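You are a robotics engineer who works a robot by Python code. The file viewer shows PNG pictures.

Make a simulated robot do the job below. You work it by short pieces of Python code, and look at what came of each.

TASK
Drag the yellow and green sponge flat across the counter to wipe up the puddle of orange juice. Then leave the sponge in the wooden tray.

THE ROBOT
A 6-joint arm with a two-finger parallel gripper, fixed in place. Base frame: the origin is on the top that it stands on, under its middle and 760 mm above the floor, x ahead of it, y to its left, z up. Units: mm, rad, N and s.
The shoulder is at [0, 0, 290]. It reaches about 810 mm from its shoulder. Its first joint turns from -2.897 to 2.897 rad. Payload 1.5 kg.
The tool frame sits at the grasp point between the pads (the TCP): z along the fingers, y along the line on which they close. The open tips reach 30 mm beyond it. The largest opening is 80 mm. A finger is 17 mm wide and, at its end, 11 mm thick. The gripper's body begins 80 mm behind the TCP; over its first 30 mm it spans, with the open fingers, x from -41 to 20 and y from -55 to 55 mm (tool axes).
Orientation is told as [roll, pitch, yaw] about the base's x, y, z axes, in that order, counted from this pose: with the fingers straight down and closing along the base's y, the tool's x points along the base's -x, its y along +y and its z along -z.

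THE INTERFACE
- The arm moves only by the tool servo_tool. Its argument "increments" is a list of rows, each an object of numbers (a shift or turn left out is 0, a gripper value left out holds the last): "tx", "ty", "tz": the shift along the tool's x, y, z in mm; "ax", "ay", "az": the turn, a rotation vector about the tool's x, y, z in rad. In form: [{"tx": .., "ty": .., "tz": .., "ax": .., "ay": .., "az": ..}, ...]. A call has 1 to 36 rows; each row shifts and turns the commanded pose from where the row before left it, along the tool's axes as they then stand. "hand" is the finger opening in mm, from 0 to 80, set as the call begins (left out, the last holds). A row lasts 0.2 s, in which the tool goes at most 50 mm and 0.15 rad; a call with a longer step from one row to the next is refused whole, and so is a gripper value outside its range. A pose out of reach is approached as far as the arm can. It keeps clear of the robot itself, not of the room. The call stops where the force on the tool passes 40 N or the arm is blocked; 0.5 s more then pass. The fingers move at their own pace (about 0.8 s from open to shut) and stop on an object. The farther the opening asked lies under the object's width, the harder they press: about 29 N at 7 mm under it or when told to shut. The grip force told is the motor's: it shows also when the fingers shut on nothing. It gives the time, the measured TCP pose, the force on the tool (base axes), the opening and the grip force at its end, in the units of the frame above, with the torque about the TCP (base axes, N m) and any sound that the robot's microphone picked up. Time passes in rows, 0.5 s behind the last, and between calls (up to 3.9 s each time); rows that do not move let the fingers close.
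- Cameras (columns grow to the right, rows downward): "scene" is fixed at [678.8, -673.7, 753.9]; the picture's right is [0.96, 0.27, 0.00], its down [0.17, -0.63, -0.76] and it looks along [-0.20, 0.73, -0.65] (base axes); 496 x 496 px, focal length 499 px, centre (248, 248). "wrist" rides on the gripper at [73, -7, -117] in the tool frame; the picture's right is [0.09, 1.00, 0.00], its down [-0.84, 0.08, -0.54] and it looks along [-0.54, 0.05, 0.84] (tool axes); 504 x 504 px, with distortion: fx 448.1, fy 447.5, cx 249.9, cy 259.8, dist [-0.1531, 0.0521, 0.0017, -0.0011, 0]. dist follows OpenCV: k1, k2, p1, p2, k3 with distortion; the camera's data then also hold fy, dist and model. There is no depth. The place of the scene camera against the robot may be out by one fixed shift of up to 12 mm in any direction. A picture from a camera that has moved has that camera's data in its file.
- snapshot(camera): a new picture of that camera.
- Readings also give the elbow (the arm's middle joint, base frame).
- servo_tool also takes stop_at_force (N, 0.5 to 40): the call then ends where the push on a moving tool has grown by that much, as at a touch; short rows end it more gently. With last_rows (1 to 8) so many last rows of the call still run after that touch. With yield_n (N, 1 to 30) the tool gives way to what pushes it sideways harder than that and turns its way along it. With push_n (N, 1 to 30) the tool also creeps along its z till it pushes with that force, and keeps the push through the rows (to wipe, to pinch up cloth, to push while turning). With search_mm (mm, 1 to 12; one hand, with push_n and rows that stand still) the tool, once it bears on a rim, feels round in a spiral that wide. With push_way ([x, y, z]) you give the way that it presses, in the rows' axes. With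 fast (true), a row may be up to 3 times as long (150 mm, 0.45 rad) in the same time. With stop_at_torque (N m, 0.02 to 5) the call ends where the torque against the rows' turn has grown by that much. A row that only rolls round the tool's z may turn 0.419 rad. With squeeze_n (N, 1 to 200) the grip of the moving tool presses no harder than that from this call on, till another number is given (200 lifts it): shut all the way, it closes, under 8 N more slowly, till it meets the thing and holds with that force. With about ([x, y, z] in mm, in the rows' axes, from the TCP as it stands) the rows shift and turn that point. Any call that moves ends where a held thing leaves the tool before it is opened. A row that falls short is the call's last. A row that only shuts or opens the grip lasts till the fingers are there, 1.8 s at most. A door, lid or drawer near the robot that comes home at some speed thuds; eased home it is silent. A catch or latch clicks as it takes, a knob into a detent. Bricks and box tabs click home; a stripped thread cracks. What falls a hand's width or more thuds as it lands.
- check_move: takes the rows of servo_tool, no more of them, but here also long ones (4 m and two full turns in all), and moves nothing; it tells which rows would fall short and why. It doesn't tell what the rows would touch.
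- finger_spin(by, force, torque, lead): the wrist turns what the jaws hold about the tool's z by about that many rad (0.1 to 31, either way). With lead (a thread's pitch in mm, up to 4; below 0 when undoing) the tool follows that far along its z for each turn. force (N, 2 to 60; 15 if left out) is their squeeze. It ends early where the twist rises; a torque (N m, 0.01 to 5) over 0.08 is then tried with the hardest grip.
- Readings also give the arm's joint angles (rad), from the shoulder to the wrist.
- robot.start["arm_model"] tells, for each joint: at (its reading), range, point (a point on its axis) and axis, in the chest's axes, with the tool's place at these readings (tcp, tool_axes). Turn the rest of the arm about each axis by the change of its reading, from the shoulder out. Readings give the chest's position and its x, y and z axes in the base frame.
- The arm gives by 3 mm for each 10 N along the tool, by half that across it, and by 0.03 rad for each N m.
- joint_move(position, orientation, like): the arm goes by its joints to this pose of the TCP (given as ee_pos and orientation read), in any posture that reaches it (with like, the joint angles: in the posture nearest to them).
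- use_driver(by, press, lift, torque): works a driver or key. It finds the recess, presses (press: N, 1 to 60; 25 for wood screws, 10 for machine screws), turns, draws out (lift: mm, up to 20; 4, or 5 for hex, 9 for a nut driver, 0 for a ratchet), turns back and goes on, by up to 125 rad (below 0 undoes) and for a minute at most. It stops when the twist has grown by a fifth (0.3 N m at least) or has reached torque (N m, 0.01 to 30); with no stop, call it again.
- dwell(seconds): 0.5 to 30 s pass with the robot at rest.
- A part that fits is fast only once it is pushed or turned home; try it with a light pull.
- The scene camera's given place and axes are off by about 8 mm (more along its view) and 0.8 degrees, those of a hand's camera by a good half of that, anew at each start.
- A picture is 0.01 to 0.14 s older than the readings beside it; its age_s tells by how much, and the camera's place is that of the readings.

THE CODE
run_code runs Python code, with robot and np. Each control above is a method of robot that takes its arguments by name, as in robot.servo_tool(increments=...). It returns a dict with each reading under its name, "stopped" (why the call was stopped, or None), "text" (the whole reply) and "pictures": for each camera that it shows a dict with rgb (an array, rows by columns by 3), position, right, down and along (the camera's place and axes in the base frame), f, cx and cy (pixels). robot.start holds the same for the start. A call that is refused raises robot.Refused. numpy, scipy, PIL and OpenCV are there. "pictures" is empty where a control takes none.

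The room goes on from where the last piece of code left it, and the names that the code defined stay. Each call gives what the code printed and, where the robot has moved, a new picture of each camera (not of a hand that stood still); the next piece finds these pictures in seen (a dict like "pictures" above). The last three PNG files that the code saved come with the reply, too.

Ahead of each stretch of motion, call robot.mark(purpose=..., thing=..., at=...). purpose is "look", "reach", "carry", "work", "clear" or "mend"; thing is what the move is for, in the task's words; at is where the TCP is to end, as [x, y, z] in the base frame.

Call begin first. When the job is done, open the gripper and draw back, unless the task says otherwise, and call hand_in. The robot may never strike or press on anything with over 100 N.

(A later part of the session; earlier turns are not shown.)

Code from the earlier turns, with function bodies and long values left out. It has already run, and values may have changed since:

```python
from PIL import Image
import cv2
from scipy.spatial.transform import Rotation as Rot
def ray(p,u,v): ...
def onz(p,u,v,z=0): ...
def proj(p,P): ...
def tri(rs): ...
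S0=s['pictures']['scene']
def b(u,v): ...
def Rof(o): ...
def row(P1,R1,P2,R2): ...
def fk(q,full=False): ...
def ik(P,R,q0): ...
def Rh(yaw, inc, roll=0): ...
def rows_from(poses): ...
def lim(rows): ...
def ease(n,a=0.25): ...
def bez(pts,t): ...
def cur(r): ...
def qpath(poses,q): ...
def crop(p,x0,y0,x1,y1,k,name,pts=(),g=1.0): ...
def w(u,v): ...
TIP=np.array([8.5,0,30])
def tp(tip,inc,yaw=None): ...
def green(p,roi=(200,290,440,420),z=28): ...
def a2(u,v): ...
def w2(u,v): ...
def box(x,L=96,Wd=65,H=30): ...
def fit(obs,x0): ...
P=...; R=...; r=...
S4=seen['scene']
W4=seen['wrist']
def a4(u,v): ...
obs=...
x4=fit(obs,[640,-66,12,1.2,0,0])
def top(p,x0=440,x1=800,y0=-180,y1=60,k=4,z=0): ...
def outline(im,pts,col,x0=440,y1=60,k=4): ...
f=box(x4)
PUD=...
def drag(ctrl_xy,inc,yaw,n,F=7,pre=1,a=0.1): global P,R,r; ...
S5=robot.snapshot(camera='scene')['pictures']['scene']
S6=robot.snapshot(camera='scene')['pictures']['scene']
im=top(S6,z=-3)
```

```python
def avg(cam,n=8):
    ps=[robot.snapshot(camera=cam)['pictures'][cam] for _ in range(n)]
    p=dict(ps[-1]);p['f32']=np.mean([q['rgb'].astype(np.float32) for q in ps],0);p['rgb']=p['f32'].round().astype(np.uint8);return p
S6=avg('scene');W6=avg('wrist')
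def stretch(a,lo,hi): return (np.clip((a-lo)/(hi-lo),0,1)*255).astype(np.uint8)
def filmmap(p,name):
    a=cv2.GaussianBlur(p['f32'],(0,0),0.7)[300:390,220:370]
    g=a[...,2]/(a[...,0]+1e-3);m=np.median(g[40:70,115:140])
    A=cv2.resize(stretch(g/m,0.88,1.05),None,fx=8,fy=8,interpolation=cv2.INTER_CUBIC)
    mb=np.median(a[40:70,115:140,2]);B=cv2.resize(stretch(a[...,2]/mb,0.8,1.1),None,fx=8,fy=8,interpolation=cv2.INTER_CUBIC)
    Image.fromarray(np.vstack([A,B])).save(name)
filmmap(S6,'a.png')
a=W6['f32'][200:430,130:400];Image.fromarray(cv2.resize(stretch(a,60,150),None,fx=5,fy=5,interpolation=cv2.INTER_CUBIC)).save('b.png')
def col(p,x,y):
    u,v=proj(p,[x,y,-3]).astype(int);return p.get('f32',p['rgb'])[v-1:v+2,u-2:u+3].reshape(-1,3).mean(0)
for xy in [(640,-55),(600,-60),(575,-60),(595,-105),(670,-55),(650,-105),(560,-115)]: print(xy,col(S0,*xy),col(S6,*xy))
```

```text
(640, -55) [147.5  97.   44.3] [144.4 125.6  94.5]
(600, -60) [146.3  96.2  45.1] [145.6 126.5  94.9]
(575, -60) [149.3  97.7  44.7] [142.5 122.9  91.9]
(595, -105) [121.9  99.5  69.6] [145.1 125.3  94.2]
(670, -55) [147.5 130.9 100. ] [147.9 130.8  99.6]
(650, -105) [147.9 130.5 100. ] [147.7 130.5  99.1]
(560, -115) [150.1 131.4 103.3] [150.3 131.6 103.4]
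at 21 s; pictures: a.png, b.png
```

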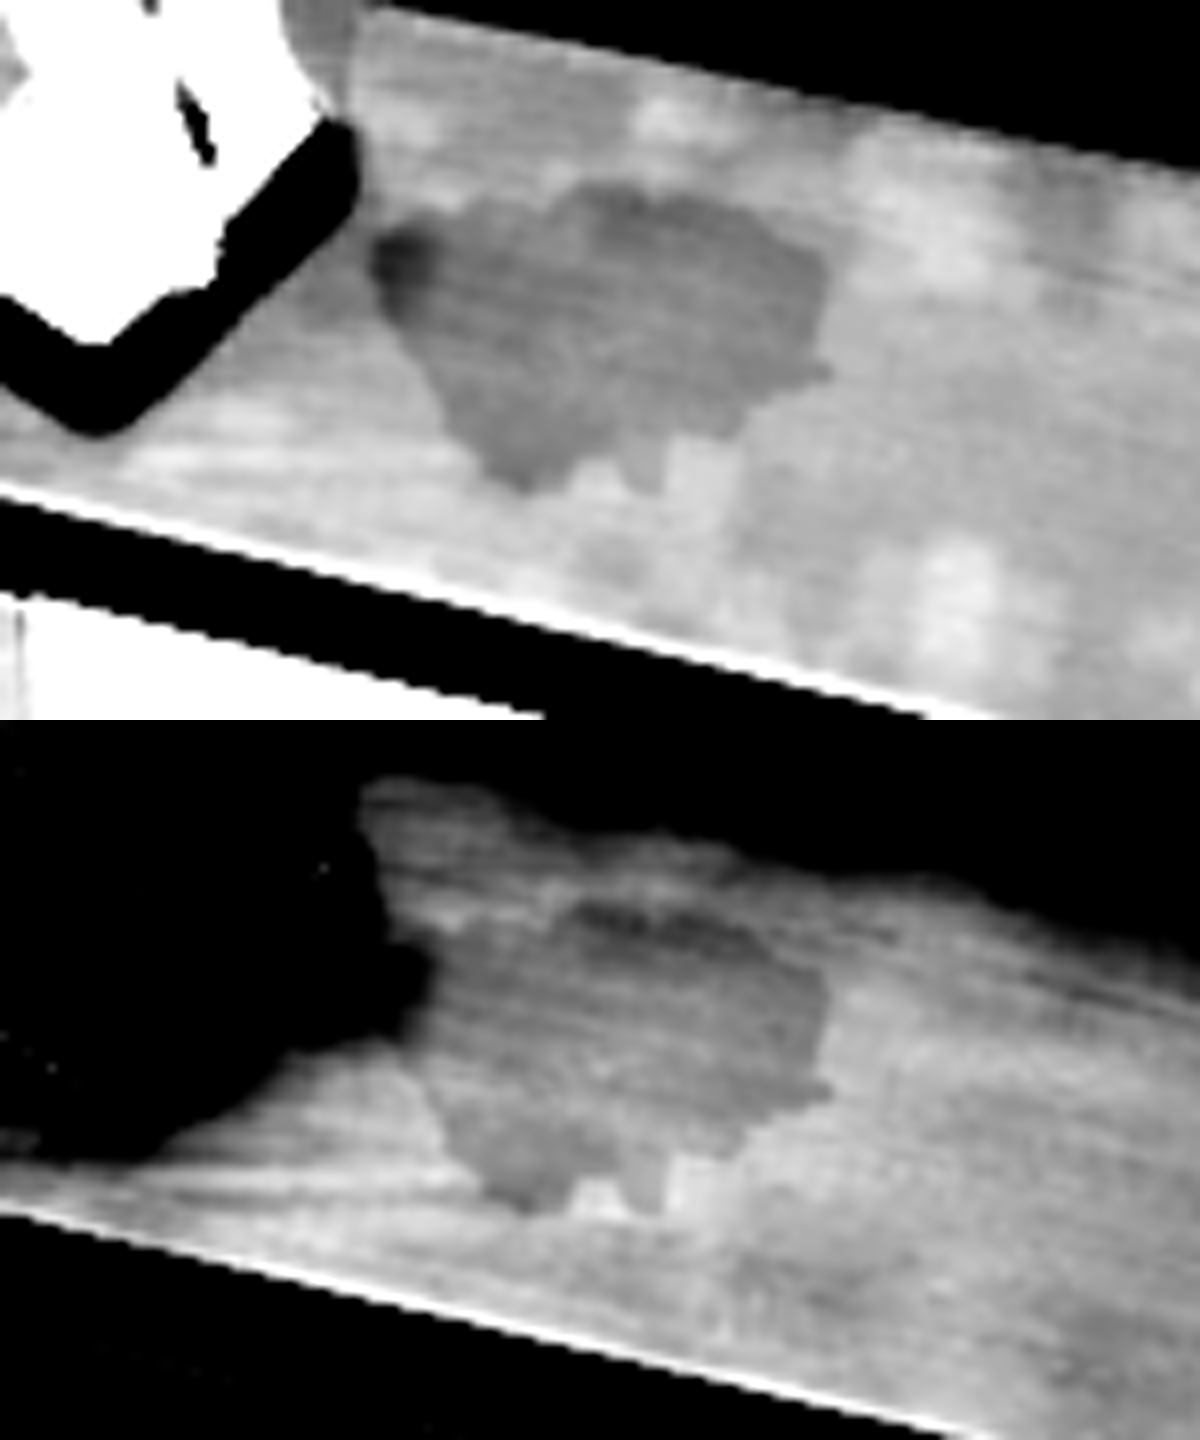

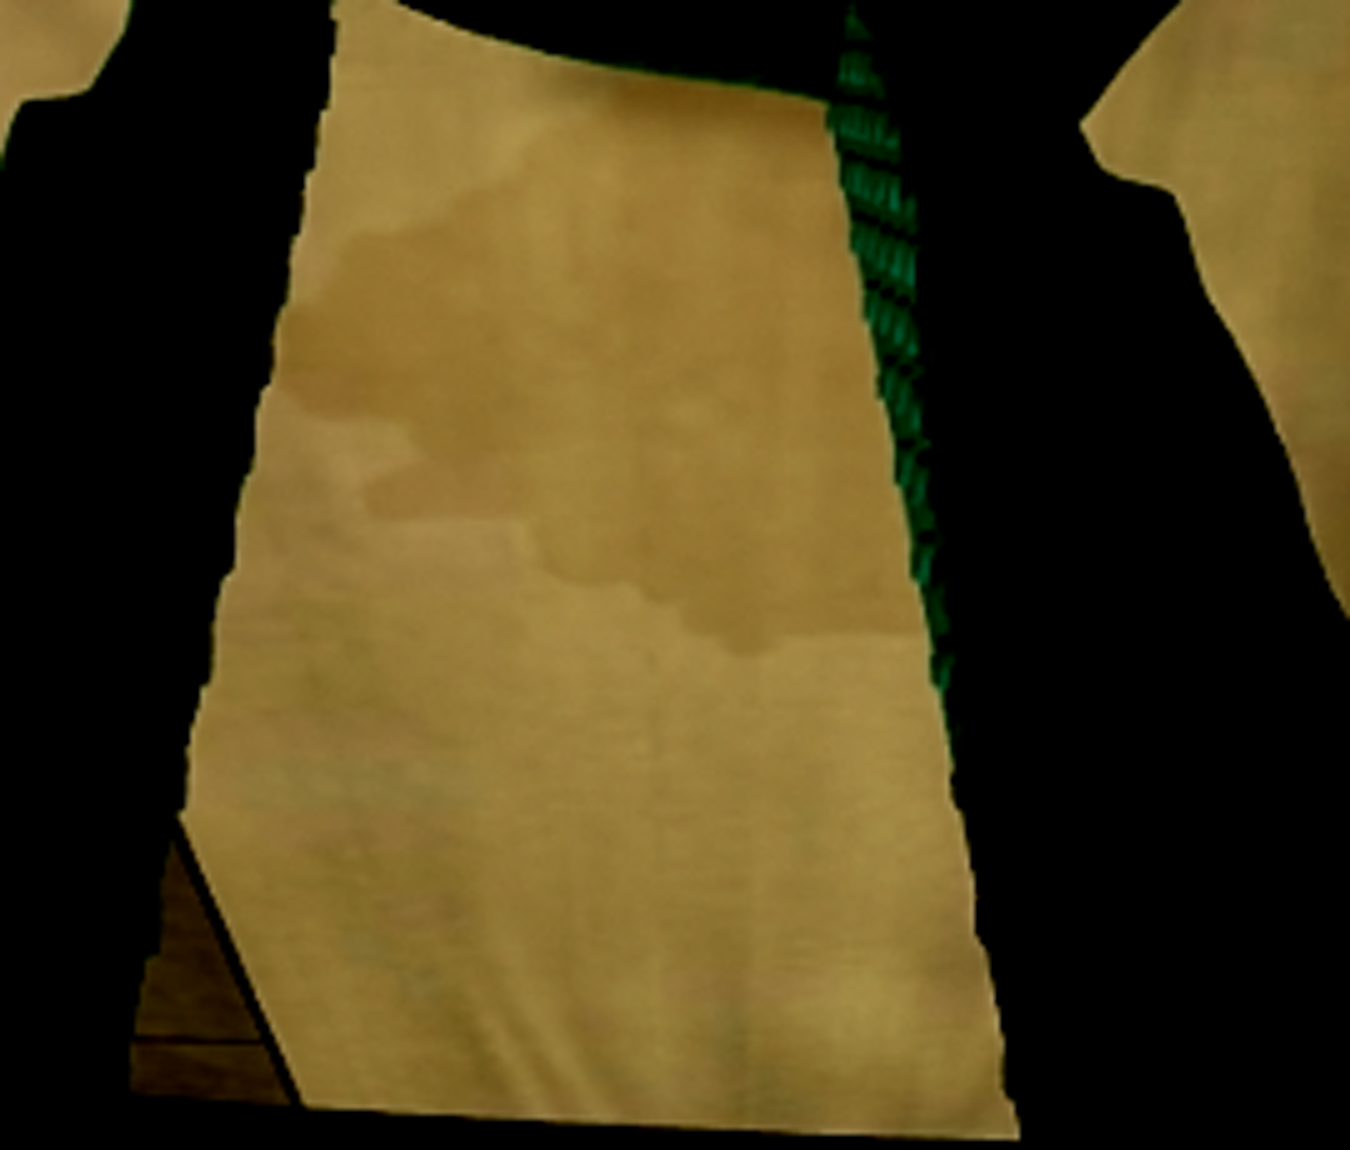

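```python
a=cv2.GaussianBlur(W6['f32'],(0,0),1.0)[170:430,100:440];g=a[...,2]/(a[...,0]+1e-3);m=np.median(g[180:220,110:200])
Image.fromarray(cv2.resize(stretch(g/m,0.85,1.05),None,fx=4,fy=4,interpolation=cv2.INTER_CUBIC)).save('a.png')
for v in (218,222,228,240,270,310,340): print(v,onz(W6,280,v,0),W6['f32'][v,276:284].mean(0))
crop(S6,190,280,310,370,12,'b.png',[P+R@TIP],0.8)
```

```text
218 [547.5 -63.4   0. ] [92.7 88.  65.1]
222 [550.2 -63.3   0. ] [100.4  89.3  66.3]
228 [554.3 -63.3   0. ] [108.7  97.7  74. ]
240 [562.8 -63.3   0. ] [112.4 101.1  77.1]
270 [586.7 -63.2   0. ] [113.  101.5  77.3]
310 [625.5 -62.9   0. ] [112.4 101.7  77.6]
340 [661.9 -62.7   0. ] [115.3 105.8  81.9]
at 21 s; pictures: a.png, b.png
```

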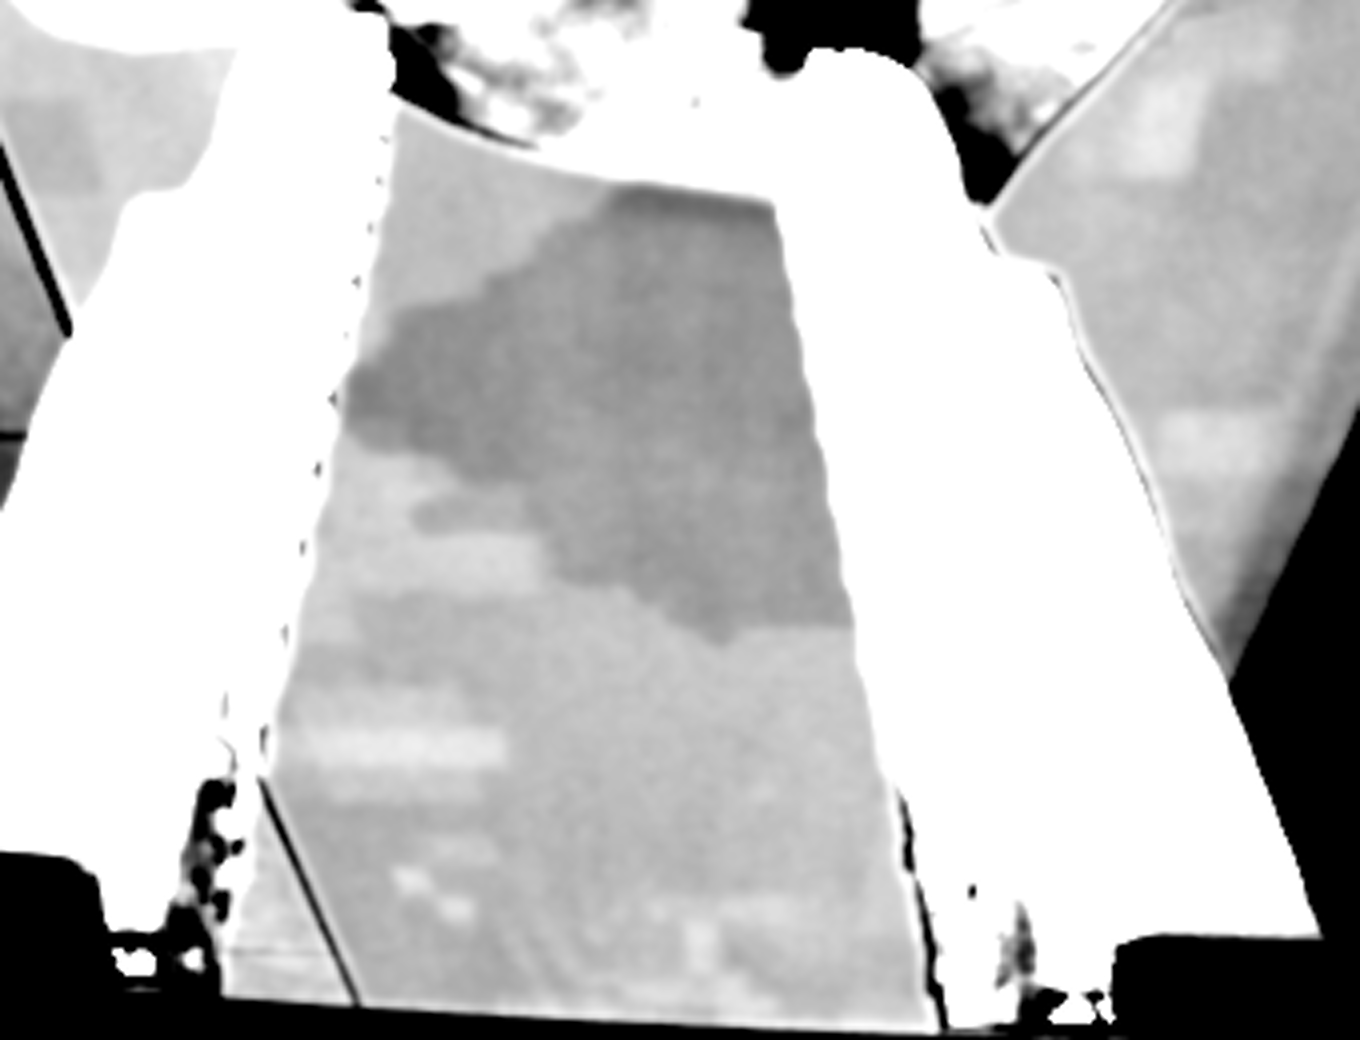

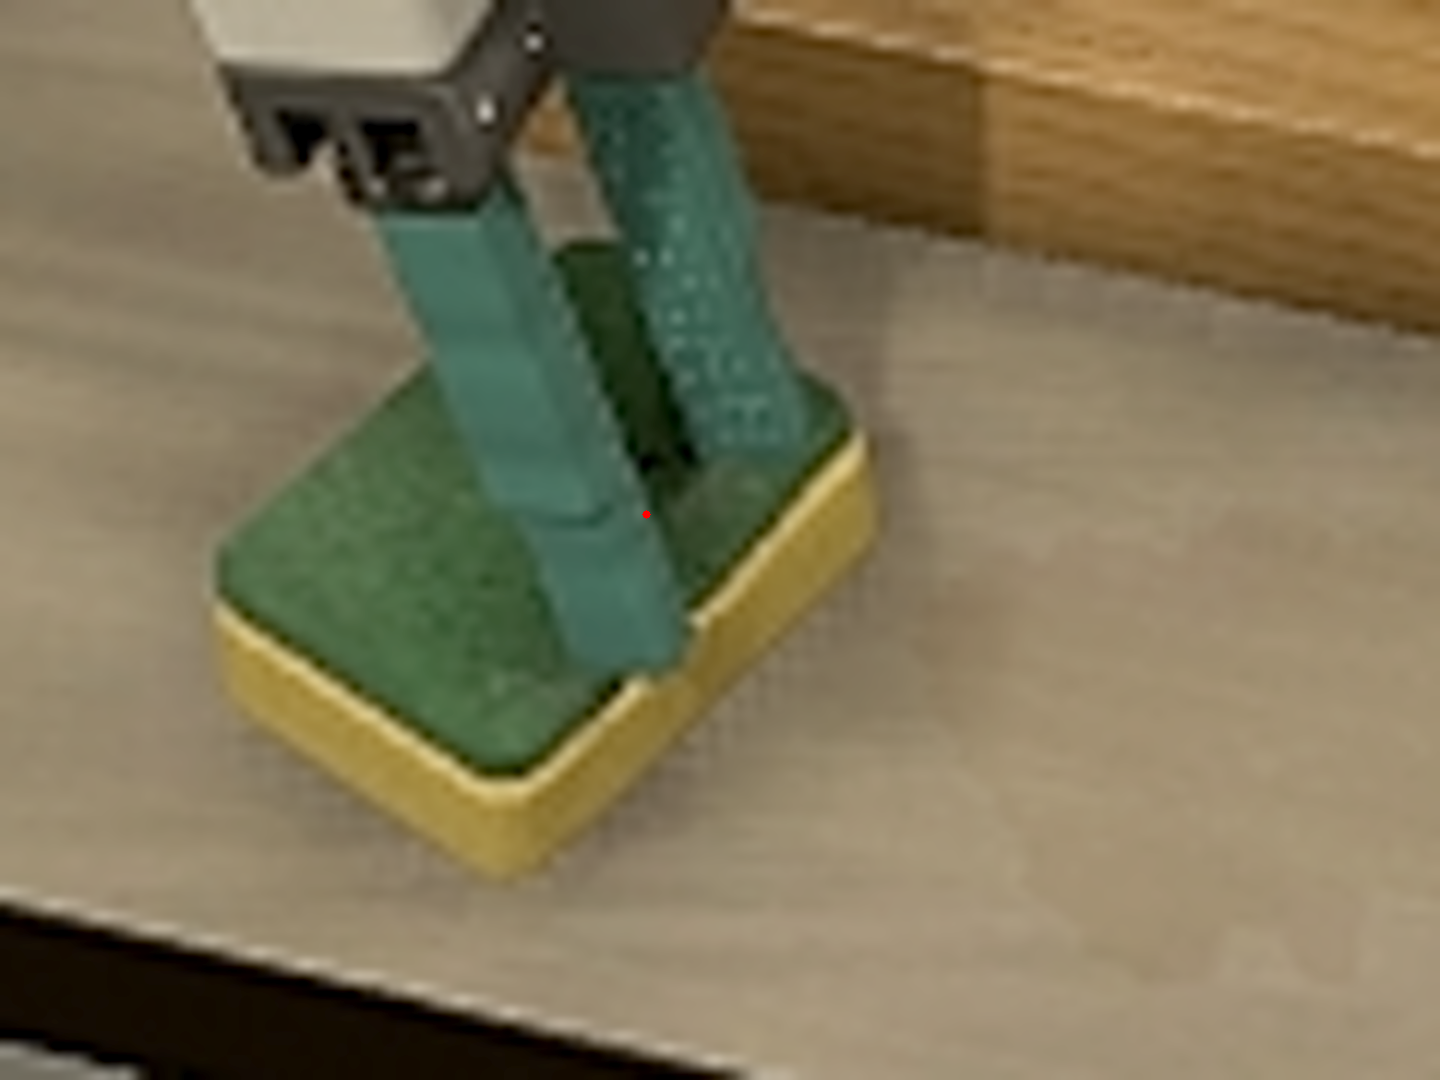

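```python
def a6(u,v): return 190+u/12,280+v/12
obs=[(S6,a6(200,565),(-1,1,1)),(S6,a6(505,780),(-1,-1,1)),(S6,a6(868,405),(1,-1,1)),(S6,a6(218,695),(-1,1,-1)),(S6,a6(507,897),(-1,-1,-1)),(S6,a6(890,518),(1,-1,-1)),
(W6,(98,176),(-1,-1,1)),(W6,(438,108),(1,1,1))]
x6=fit(obs,[486,-70,12,1.2,0,0])
def gp(c,yaw,inc,zt):
    # pose with the middle of the fingertips 4 mm past the sponge centre c, at height zt
    R=Rh(yaw,inc);h=np.array([np.cos(np.radians(yaw)),np.sin(np.radians(yaw))])
    return np.r_[np.array(c)+4*h,zt]-30*R[:,2],R
P1,R1=cur(r);t1=P1+30*R1[:,2];print(t1)
c=np.array([485,-71.]);INC=56
P2,R2=gp(c,66,INC,48);t2=P2+30*R2[:,2]
dR=Rot.from_matrix(R1.T@R2).as_rotvec()
poses=[(P1,R1)]
n=14;er=np.r_[0,0,ease(n-2,0.17)]
for i,t in enumerate(ease(n,0.08)):
    if i==0: continue
    Rr=R1@Rot.from_rotvec(dR*er[i]).as_matrix();tt=bez([t1,t1+[3,0,52],t2+[0,0,22],t2],t)
    poses.append((tt-30*Rr[:,2],Rr))
rows=rows_from(poses);print(lim(rows));print([round((p+30*q[:,2])[2]) for p,q in poses])
more=[gp(c,66,INC,11),gp([540,-68],60,INC,11),gp([600,-68],48,INC,11),gp([655,-66],36,INC,11),gp([650,-50],36,INC,75),gp([650,130],36,INC,75),gp([650,145],36,INC,21)]
with np.printoptions(precision=2): print(qpath(poses+more,np.array(r['joint angles'])))
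print(robot.check_move(increments=rows_from(poses+more))['text'])
```

```text
[486.  -71.5  11.5] [67.2  0.3 -2.3] [-1.3  0.9 -0.2 -0.9  1.2 -0.6 -1.5  0.6  0.4 -0.  -0.5  0.6  0.3  0.
 -0.   0.2]
[array([ 438. , -103.5,   -4.6]), array([ 497.9, -128.7,   -1.9]), array([475.1, -15. ,  -5. ]), array([535. , -40.1,  -2.4])]
[511.9 -74.1  30. ]
(np.float64(9.992841008294072), np.float64(0.13166332989147234))
[30, 35, 45, 53, 59, 63, 66, 67, 66, 65, 62, 59, 55, 50, 48]
[[ 0.15  0.82  1.64 -0.1   0.43 -0.13  0.  ]
 [ 0.15  0.81  1.64 -0.1   0.44 -0.13  0.  ]
 [ 0.15  0.79  1.64 -0.11  0.47 -0.14  0.  ]
 [ 0.15  0.76  1.66 -0.07  0.47 -0.21  0.  ]
 [ 0.18  0.74  1.68  0.07  0.46 -0.44  0.  ]
 [ 0.21  0.73  1.7   0.26  0.46 -0.77  0.  ]
 [ 0.25  0.72  1.72  0.42  0.5  -1.08  0.  ]
 [ 0.28  0.73  1.72  0.53  0.55 -1.36  0.  ]
 [ 0.32  0.74  1.71  0.59  0.62 -1.6   0.  ]
 [ 0.35  0.76  1.68  0.62  0.71 -1.81  0.  ]
 [ 0.38  0.79  1.65  0.61  0.79 -1.99  0.  ]
 [ 0.4   0.83  1.6   0.58  0.89 -2.14  0.  ]
 [ 0.42  0.88  1.53  0.54  0.99 -2.28  0.  ]
 [ 0.43  0.92  1.48  0.5   1.06 -2.38  0.  ]
 [ 0.43  0.94  1.46  0.48  1.08 -2.41  0.  ]
 [ 0.43  1.02  1.43  0.54  1.03 -2.45  0.  ]
 [ 0.38  1.12  1.21  0.51  1.04 -2.24  0.  ]
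 [ 0.33  1.22  0.99  0.5   0.98 -1.92  0.  ]
 [ 0.27  1.36  0.68  0.4   0.94 -1.53  0.  ]
 [ 0.24  1.17  0.85  0.37  0.96 -1.48  0.  ]
 [-0.09  1.1   0.98  0.35  0.7  -1.09  0.  ]
 [-0.12  1.22  0.94  0.43  0.6  -1.11  0.  ]]
every row is in reach
at 21 s; pictures: scene, wrist
```

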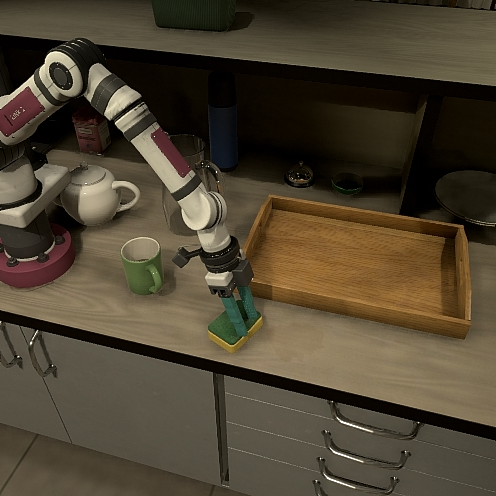

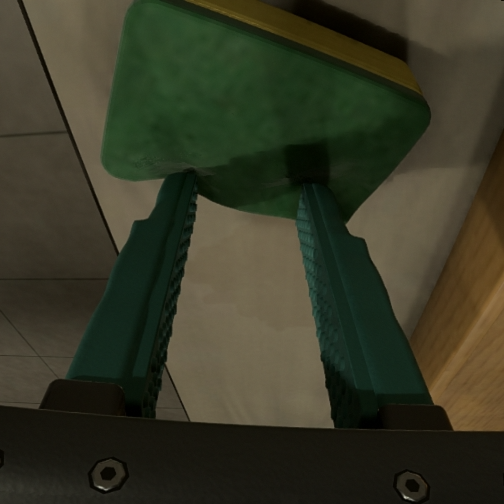

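```python
PG,RGp=gp(c,66.5,INC,11)
robot.mark(purpose='reach',thing='yellow and green sponge',at=PG.round(0).tolist())
r=robot.servo_tool(increments=rows_from([(P1,R1),(P1+[2,0,7],R1),(P1+[2,0,18],R1)]))
P1,R1=cur(r);t1=P1+30*R1[:,2];print(t1,r['wrist_force'])
P2,R2=gp(c,66.5,INC,45);t2=P2+30*R2[:,2]
dR=Rot.from_matrix(R1.T@R2).as_rotvec()
poses=[(P1,R1)]
for t in ease(12,0.17)[1:]:
    Rr=R1@Rot.from_rotvec(dR*t).as_matrix();tt=bez([t1,(t1+t2)/2+[0,0,16],t2],t)
    poses.append((tt-30*Rr[:,2],Rr))
print([round(min((p+q@[8.5,sg*50,30])[2] for sg in(-1,1))) for p,q in poses])
r=robot.servo_tool(increments=rows_from(poses),hand=80);print(r['text'])
P,R=cur(r);print('tip',P+30*R[:,2])
S7=robot.snapshot(camera='scene')['pictures']['scene']
crop(S7,170,260,310,380,10,'b.png',[P+R@[0,40,30],P+R@[0,-40,30]],0.8)
```

```text
[514.1 -75.9  46. ] [0.5, 0.2, 0.0]
[43, 44, 45, 46, 47, 48, 47, 47, 46, 44, 43, 41, 40]
time: 24.4
ee_pos: [480.2, -83.7, 68.4]
orientation: [0.002, -0.593, 1.156]
wrist_force: [-0.4, 0.0, -0.4]
moment: [-0.04, -0.01, -0.03]
width: 80.2
grip_force: 0.0
joint angles: [0.433, 0.948, 0.0, 1.447, 0.482, 1.086, -2.419]
elbow: [236.1, -111.5, 439.6]
joints allow a turn about the tool's z of: [5.411, -0.524]
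chest position: [0.7, 0.3, 289.4]
chest axes: [[1.0, 0.0, 0.0], [0.0, 1.0, 0.0], [0.0, 0.0, 1.0]]
tip [486.9 -68.3  43.5]
at 24 s; pictures: scene, wrist, b.png
```

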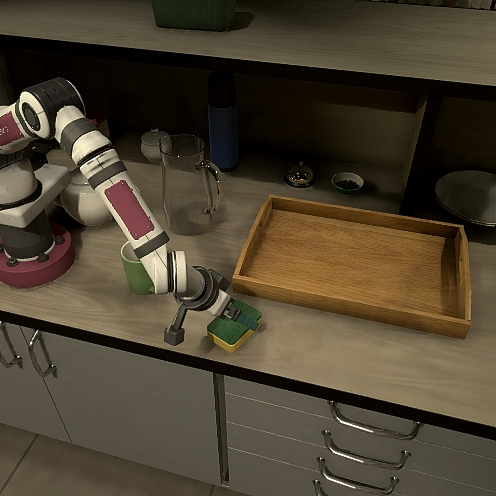

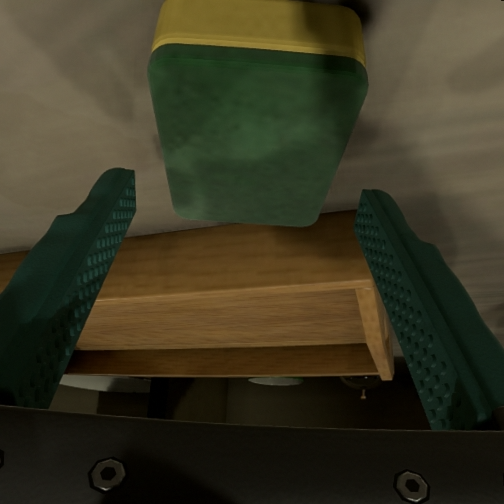

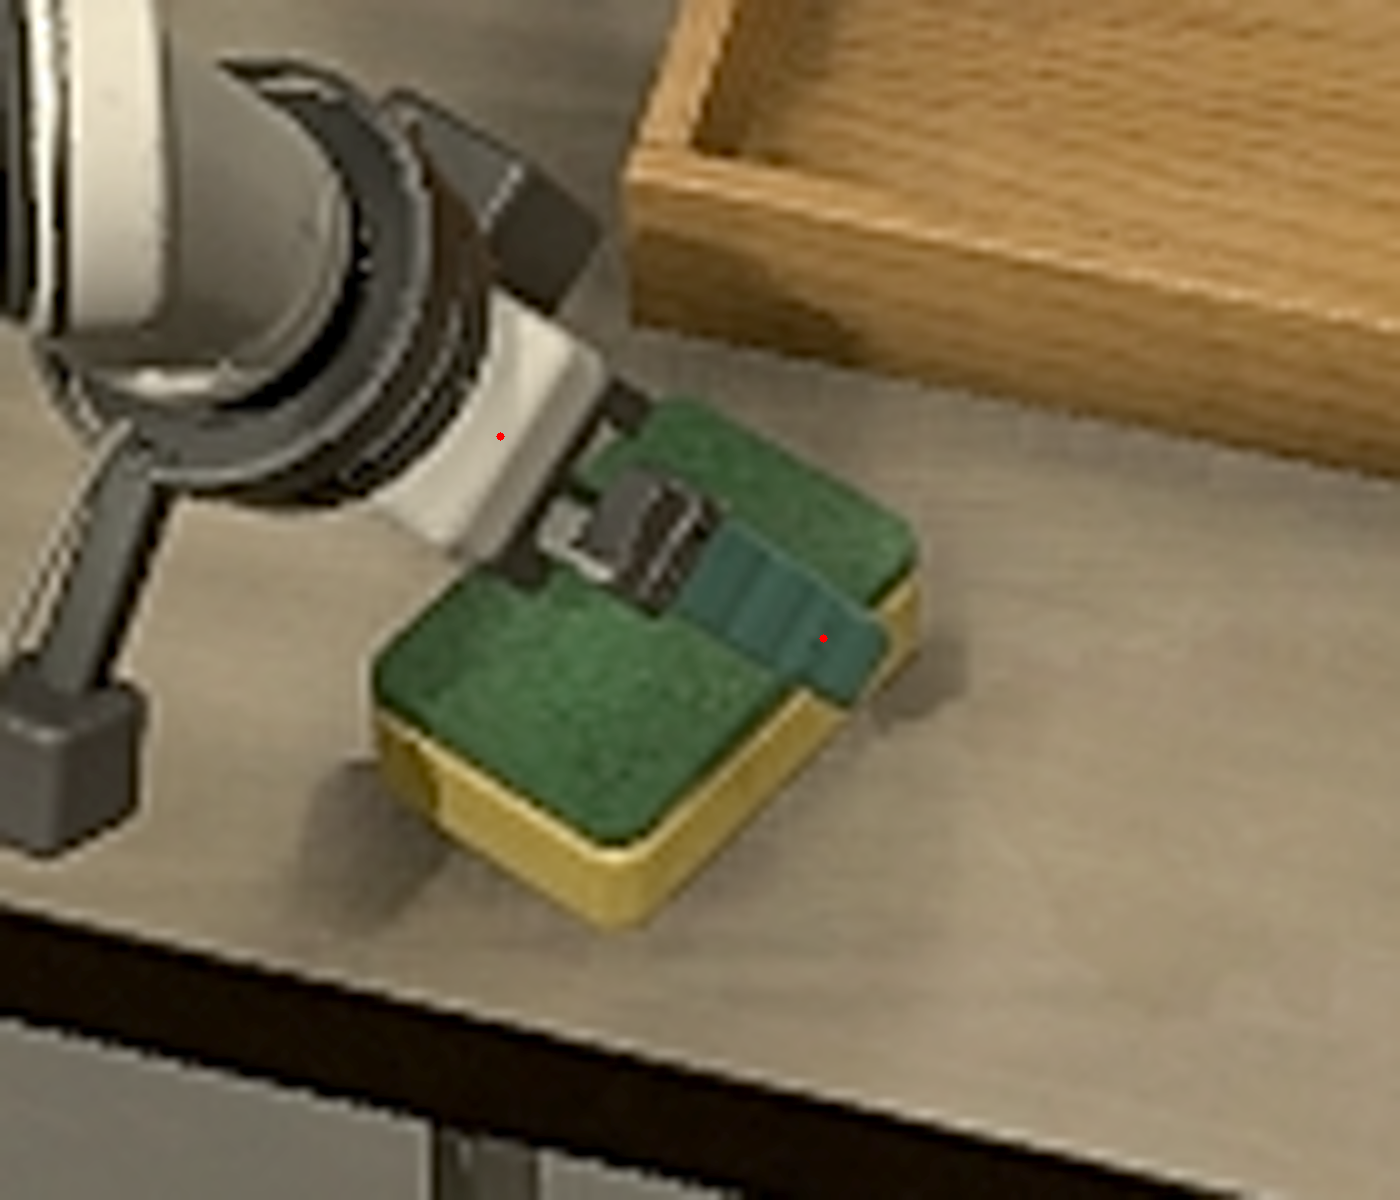

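```python
W7=seen['wrist']
pts=np.array([onz(W7,*uv,30) for uv in [(152,90),(172,205),(365,100),(322,210)]])
off=((pts-P)@R[:,1]);print(off,off.mean())
P1,R1=cur(r)
P2=P1+np.clip(off.mean(),-3,3)*R1[:,1];P2[2]=PG[2]
poses=[(P1+(P2-P1)*t,R1) for t in ease(5)]
r=robot.servo_tool(increments=rows_from(poses));print(r['text'])
P,R=cur(r);print('tip',P+30*R[:,2])
if abs(r['wrist_force'][2])<2:
    r=robot.servo_tool(increments=[{}],hand=0,squeeze_n=6);print(r['text'])
```

```text
[-33.4 -32.7  29.   30.8] -1.5727498299176235
time: 25.8
ee_pos: [481.1, -83.5, 36.7]
orientation: [0.002, -0.593, 1.154]
wrist_force: [0.1, 0.4, -0.7]
moment: [0.0, -0.03, 0.03]
width: 80.2
grip_force: 0.0
joint angles: [0.435, 1.028, 0.0, 1.421, 0.525, 1.04, -2.452]
elbow: [244.8, -114.5, 420.5]
joints allow a turn about the tool's z of: [5.411, -0.524]
chest position: [0.7, 0.3, 289.4]
chest axes: [[1.0, 0.0, 0.0], [0.0, 1.0, 0.0], [0.0, 0.0, 1.0]]
tip [487.8 -68.1  11.8]
time: 28.1
ee_pos: [481.0, -83.3, 36.6]
orientation: [0.002, -0.593, 1.156]
wrist_force: [-0.1, 0.2, 0.9]
mean force: [-0.05, 0.05, 0.34]
moment: [0.03, 0.03, -0.03]
width: 55.3
grip_force: 3.7
joint angles: [0.435, 1.028, 0.0, 1.421, 0.525, 1.04, -2.454]
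elbow: [244.8, -114.5, 420.5]
joints allow a turn about the tool's z of: [5.411, -0.524]
chest position: [0.7, 0.3, 289.4]
chest axes: [[1.0, 0.0, 0.0], [0.0, 1.0, 0.0], [0.0, 0.0, 1.0]]
at 28 s; pictures: scene, wrist
```

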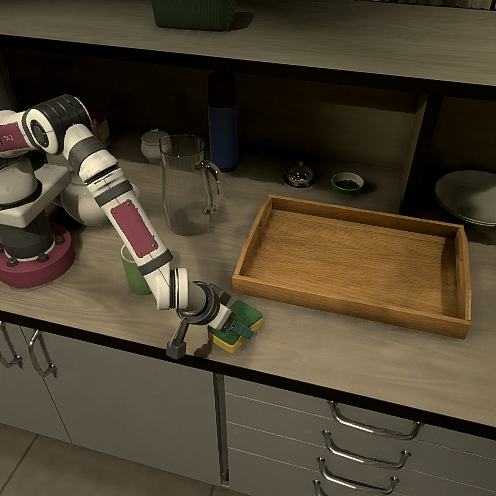

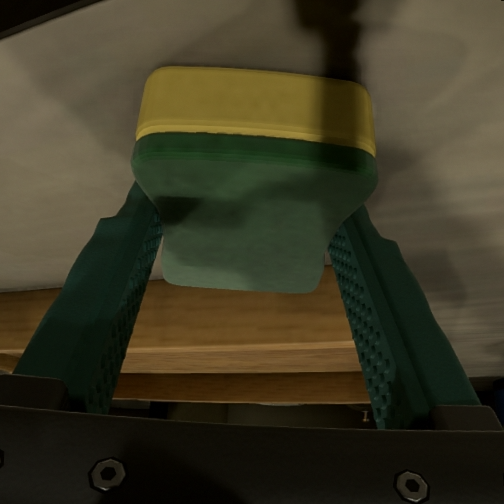

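```python
P1,R1=cur(r);t1=P1+30*R1[:,2];y0=np.degrees(r['orientation'][2])
c1=t1[:2]-4*np.array([np.cos(np.radians(y0)),np.sin(np.radians(y0))])
poses=[(P1,R1)]+[gp(bez([c1,[565,-68],[648,-67]],t),y0+(40-y0)*t,INC,t1[2]) for t in ease(16,0.15)[1:]]
rows=rows_from(poses)
ck=robot.check_move(increments=rows);print(ck['text'],lim(rows))
if ck['text'].startswith('every'):
    robot.mark(purpose='work',thing='puddle of orange juice',at=poses[-1][0].round(0).tolist())
    r=robot.servo_tool(increments=rows,push_n=3.5,push_way=(R1.T@[0,0,-1]).tolist());print(r['text'])
    P,R=cur(r);print('tip',P+30*R[:,2])
    S8=avg('scene');Image.fromarray(top(S8,x0=400,x1=760,z=-3)).save('a.png')
```

```text
every row is in reach (np.float64(11.80900354324416), np.float64(0.03350255847821487))
time: 31.7
ee_pos: [638.2, -74.2, 34.2]
orientation: [-0.001, -0.595, 0.7]
wrist_force: [-1.6, 0.5, 2.9]
moment: [0.05, 0.02, 0.07]
width: 55.1
grip_force: 4.2
joint angles: [0.281, 1.37, 0.0, 0.67, 0.394, 1.002, -1.628]
elbow: [289.9, -82.5, 322.9]
joints allow a turn about the tool's z of: [4.538, -1.396]
chest position: [0.7, 0.3, 289.4]
chest axes: [[1.0, 0.0, 0.0001], [0.0, 1.0, 0.0], [-0.0001, 0.0, 1.0]]
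tip [651.1 -63.4   9.4]
at 32 s; pictures: scene, wrist, a.png
```

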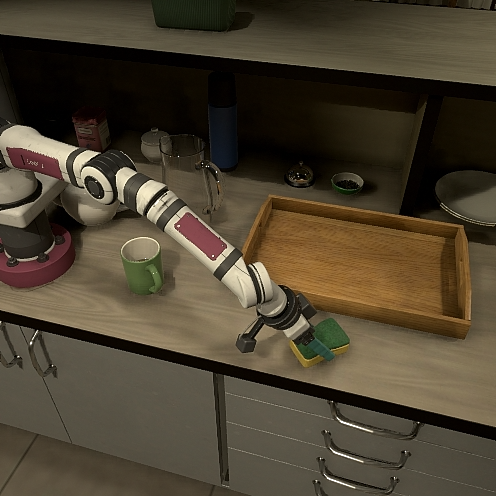

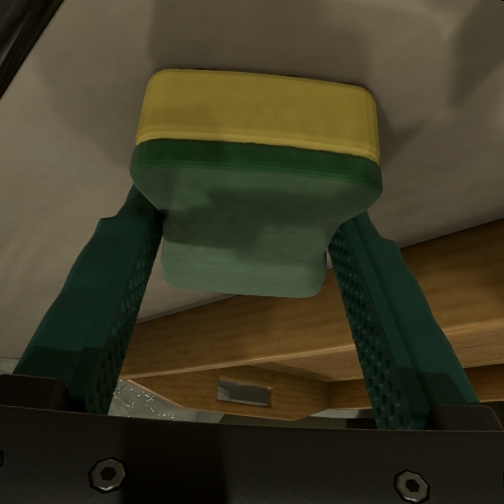

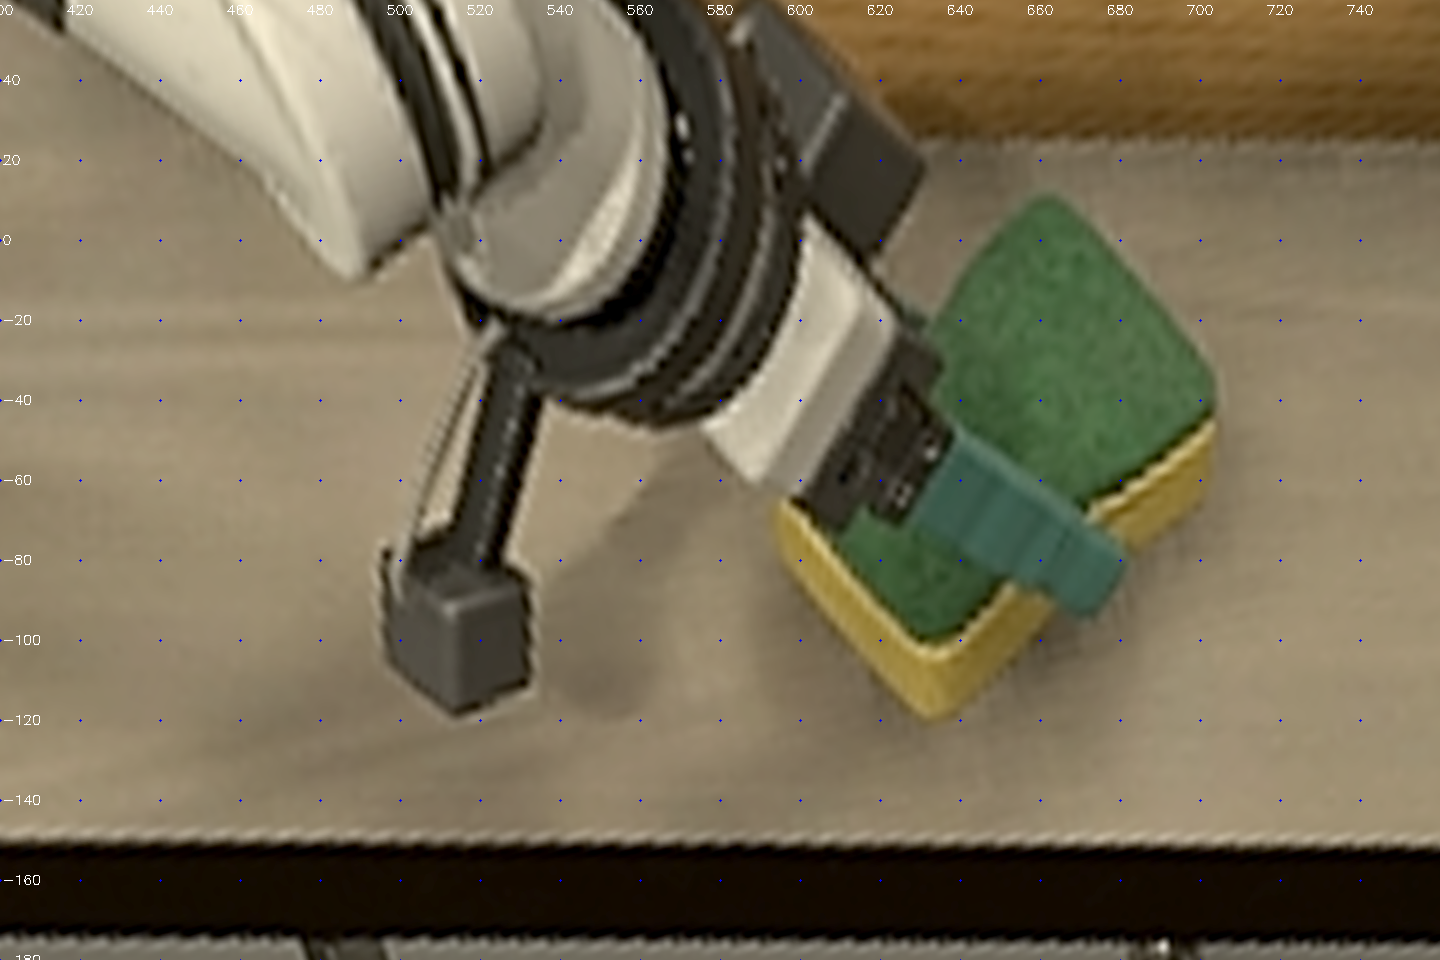

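```python
P1,R1=cur(r);t1=P1+30*R1[:,2];y0=np.degrees(r['orientation'][2])
c1=t1[:2]-4*np.array([np.cos(np.radians(y0)),np.sin(np.radians(y0))])
ctrl=[[*c1,t1[2]],[*c1,95],[646,-40,130],[645,150,135],[645,150,36]]
cp=np.array([bez(ctrl,t) for t in np.linspace(0,1,200)]);sl=np.r_[0,np.cumsum(np.linalg.norm(np.diff(cp,axis=0),axis=1))];sl/=sl[-1]
poses=[(P1,R1)]
for t in ease(13,0.25)[1:]:
    q=np.array([np.interp(t,sl,cp[:,k]) for k in range(3)]);poses.append(gp(q[:2],y0+(34-y0)*t,INC,q[2]))
    print(q,'over rim' if -35<q[1]<100 else '', round(q[2]-12))
    assert not(-35<q[1]<100 and q[2]-12<66)
rows=rows_from(poses)
ck=robot.check_move(increments=rows);print(ck['text'],lim(rows))
if ck['text'].startswith('every'):
    robot.mark(purpose='carry',thing='yellow and green sponge',at=(poses[-1][0]-[0,0,15]).round(0).tolist())
    r=robot.servo_tool(increments=rows);print(r['text'])
    P,R=cur(r);print('tip',P+30*R[:,2])
    S9=avg('scene');Image.fromarray(top(S9,x0=400,x1=760,z=-3)).save('a.png');filmmap(S9,'b.png')
```

```text
[648.  -65.9  14.4]  2
[648.  -65.2  29.4]  17
[647.8 -60.9  54. ]  42
[647.3 -45.2  82.1]  70
[646.8 -18.6 100.5] over rim 89
[646.3  12.7 109.3] over rim 97
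[645.9  45.1 111.1] over rim 99
[645.6  77.4 106.9] over rim 95
[645.3 108.   96.2]  84
[645.1 134.1  77.1]  65
[645.  146.9  55.7]  44
[645.  149.8  41. ]  29
[645. 150.  36.]  24
every row is in reach (np.float64(32.621140035774594), np.float64(0.010910588237677822))
time: 34.6
ee_pos: [633.7, 141.1, 59.1]
orientation: [0.005, -0.594, 0.59]
wrist_force: [0.4, -0.3, -0.3]
moment: [0.01, -0.01, -0.01]
width: 54.9
grip_force: 3.6
joint angles: [-0.134, 1.168, 0.0, 1.007, 0.412, 0.567, -1.035]
elbow: [286.9, 36.7, 381.8]
joints allow a turn about the tool's z of: [4.014, -1.92]
chest position: [0.7, 0.3, 289.4]
chest axes: [[1.0, 0.0, 0.0], [0.0, 1.0, 0.0], [0.0, 0.0, 1.0]]
tip [647.6 150.6  34.2]
at 35 s; pictures: scene, wrist, a.png, b.png
```

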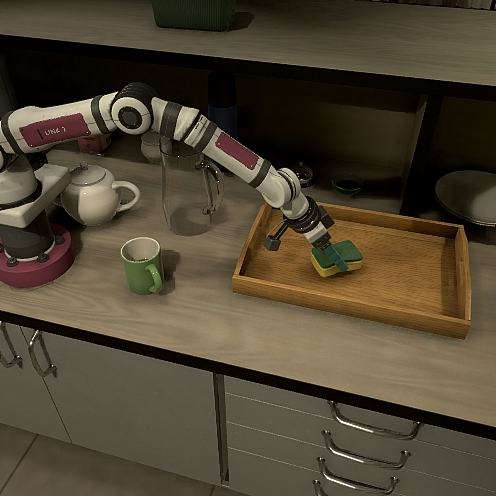

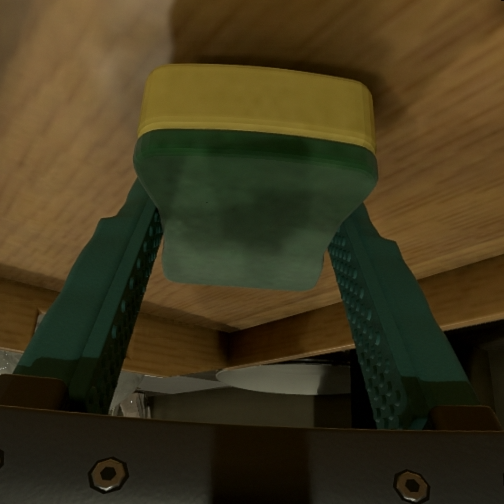

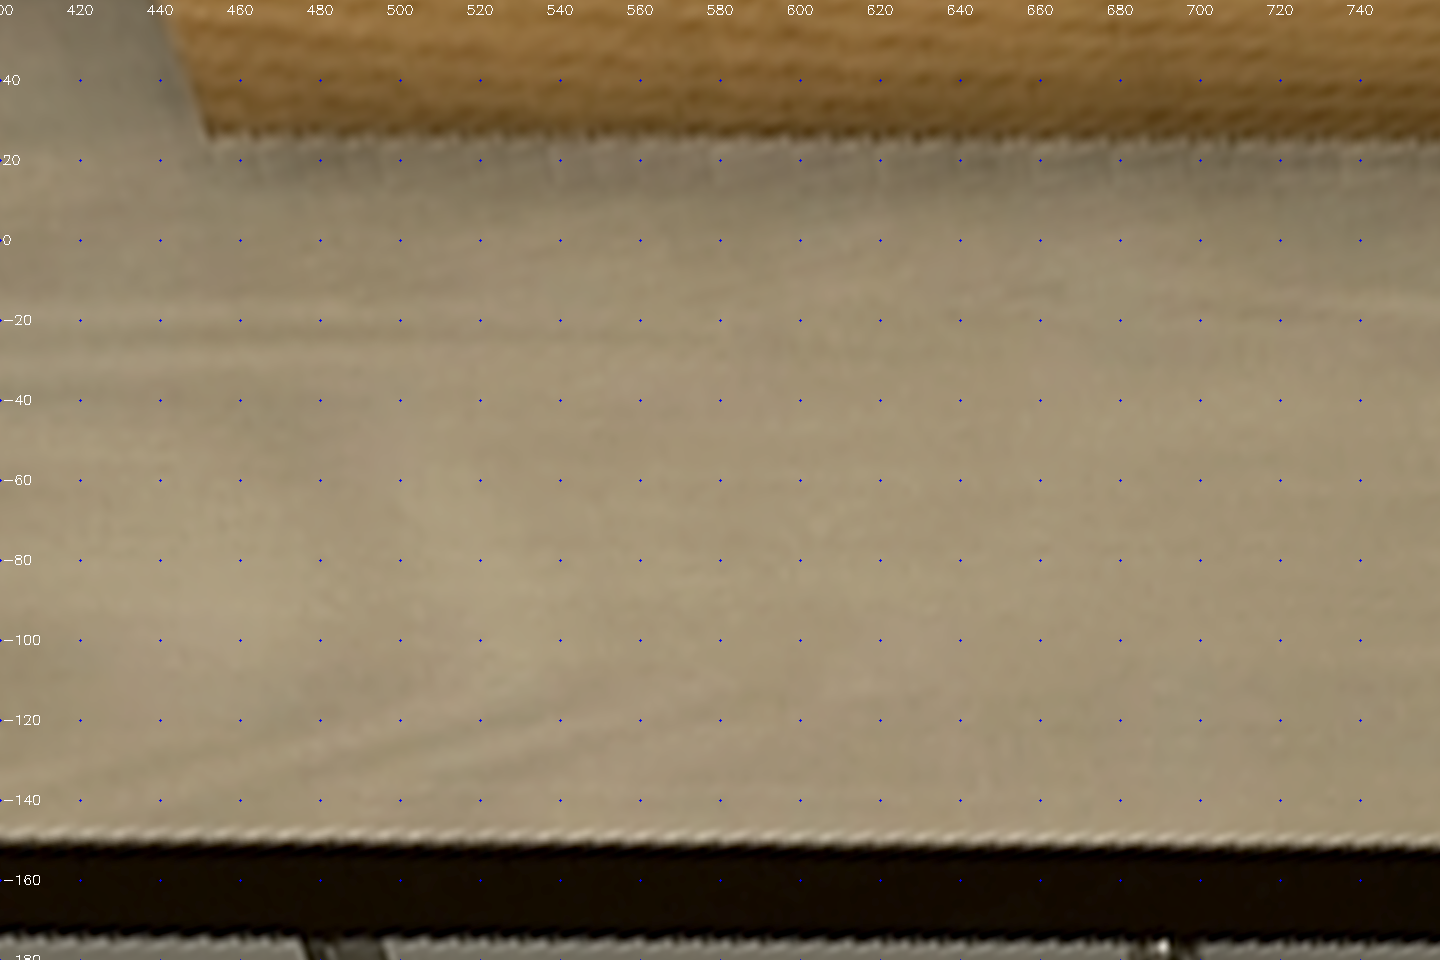

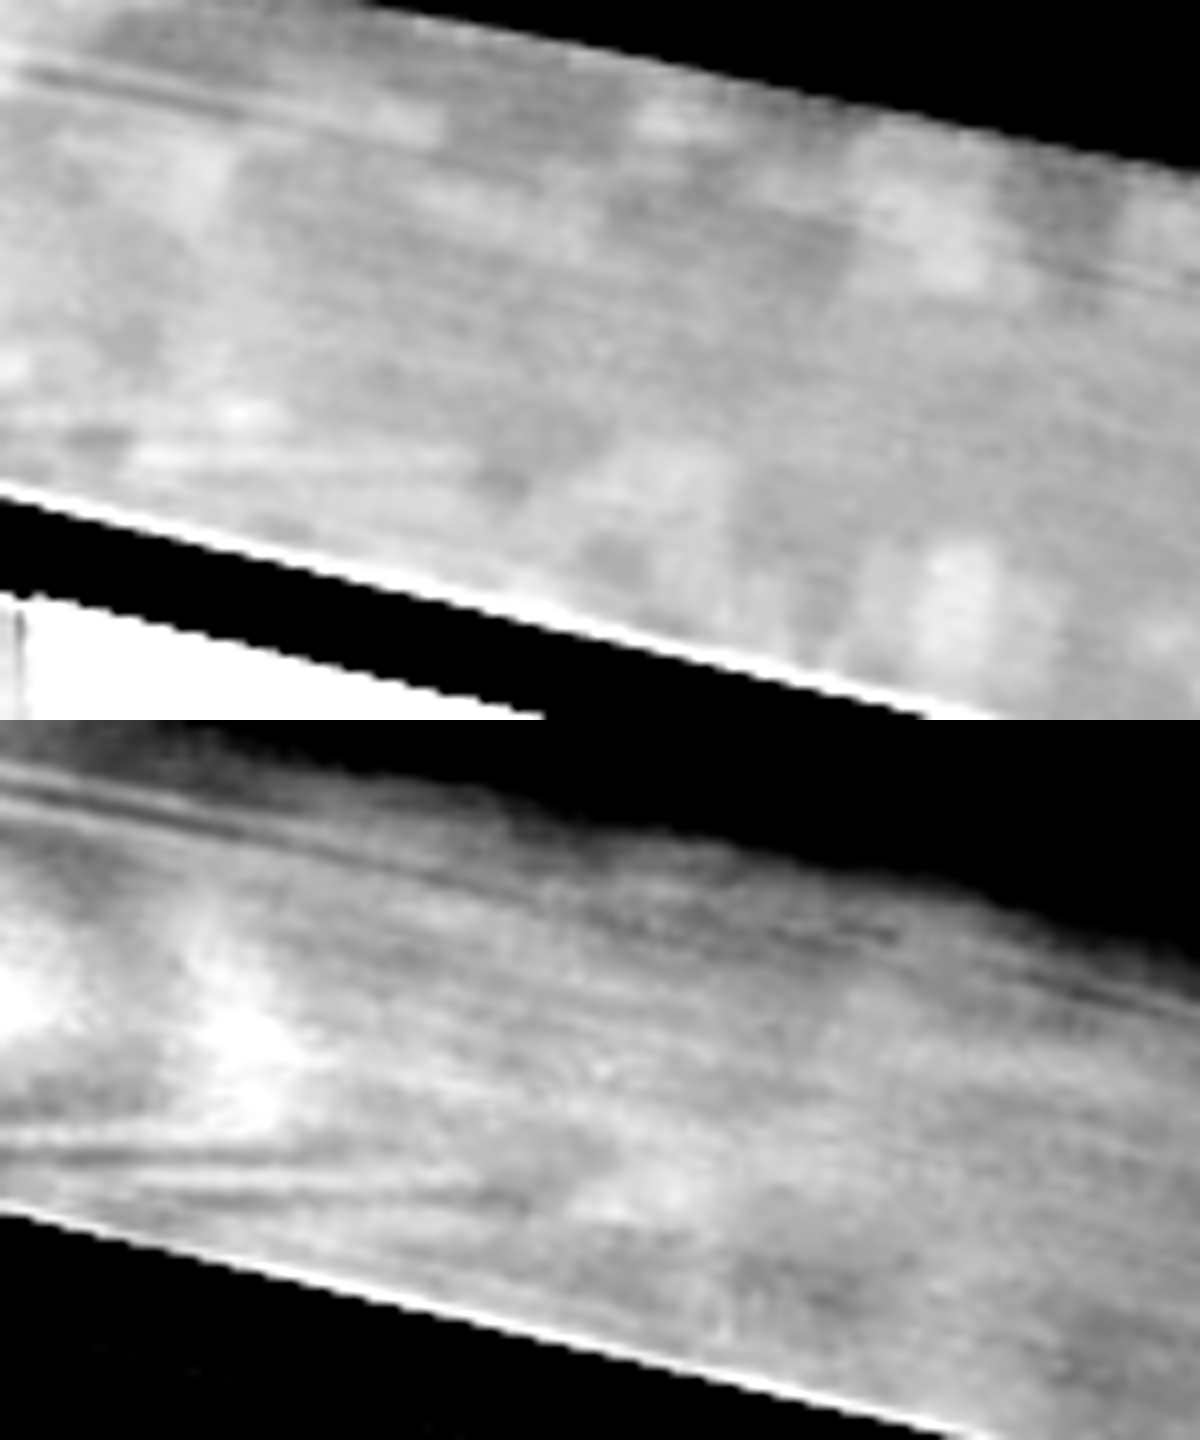

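```python
P1,R1=cur(r)
r=robot.servo_tool(increments=rows_from([(P1-[0,0,4*i],R1) for i in range(7)]),stop_at_force=2);print(r['text'])
P,R=cur(r);tz=(P+30*R[:,2])[2];print('tip z',tz)
if tz<25:
    PE=P+[-55,-35,135]
    robot.mark(purpose='clear',thing='yellow and green sponge',at=PE.round(0).tolist())
    r=robot.servo_tool(increments=[{}],hand=80);print(r['text'])
    if r['width']>74:
        P,R=cur(r)
        r=robot.servo_tool(increments=rows_from([(bez([P,P+[-8,-5,60],PE],t),R) for t in ease(7)]));print(r['text'])
S10=avg('scene')
Image.fromarray(S10['rgb']).resize((1240,1240),Image.LANCZOS).save('a.png')
Image.fromarray(np.clip(np.abs(S10['f32']-S0['rgb'])*4,0,255).astype(np.uint8)).resize((992,992)).save('b.png')
```

```text
time: 36.2
ee_pos: [633.7, 140.9, 45.6]
orientation: [0.004, -0.593, 0.592]
wrist_force: [0.1, -0.5, 0.6]
moment: [0.01, 0.01, -0.01]
width: 54.9
grip_force: 3.0
joint angles: [-0.133, 1.197, 0.0, 1.0, 0.443, 0.546, -1.058]
elbow: [287.9, 38.7, 371.6]
joints allow a turn about the tool's z of: [4.014, -1.92]
chest position: [0.7, 0.3, 289.4]
chest axes: [[1.0, 0.0, 0.0], [0.0, 1.0, 0.0], [0.0, 0.0, 1.0]]
stopped in row 5: the force on the tool changed by as much as was asked; the commanded pose now lies on the row's line, as far along as the tool got
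tip z 20.722163244876956
time: 37.0
ee_pos: [633.7, 140.9, 45.5]
orientation: [0.003, -0.59, 0.591]
wrist_force: [-0.5, -0.4, -0.3]
mean force: [0.25, 0.32, 0.54]
moment: [-0.03, 0.0, 0.01]
width: 79.8
grip_force: 0.1
joint angles: [-0.133, 1.197, 0.0, 1.0, 0.443, 0.546, -1.058]
elbow: [287.9, 38.7, 371.6]
joints allow a turn about the tool's z of: [4.014, -1.92]
chest position: [0.7, 0.3, 289.4]
chest axes: [[1.0, 0.0, 0.0], [0.0, 1.0, 0.0], [0.0, 0.0, 1.0]]
time: 38.8
ee_pos: [579.1, 106.6, 181.2]
orientation: [0.002, -0.596, 0.592]
wrist_force: [0.1, 0.3, 0.1]
moment: [-0.02, 0.01, -0.02]
width: 79.8
grip_force: 0.0
joint angles: [-0.075, 0.738, 0.0, 1.398, 0.401, 0.634, -1.1]
elbow: [221.4, 15.7, 490.7]
joints allow a turn about the tool's z of: [4.014, -1.92]
chest position: [0.7, 0.3, 289.4]
chest axes: [[1.0, 0.0, 0.0], [0.0, 1.0, 0.0], [0.0, 0.0, 1.0]]
at 39 s; pictures: scene, wrist, a.png, b.png
```

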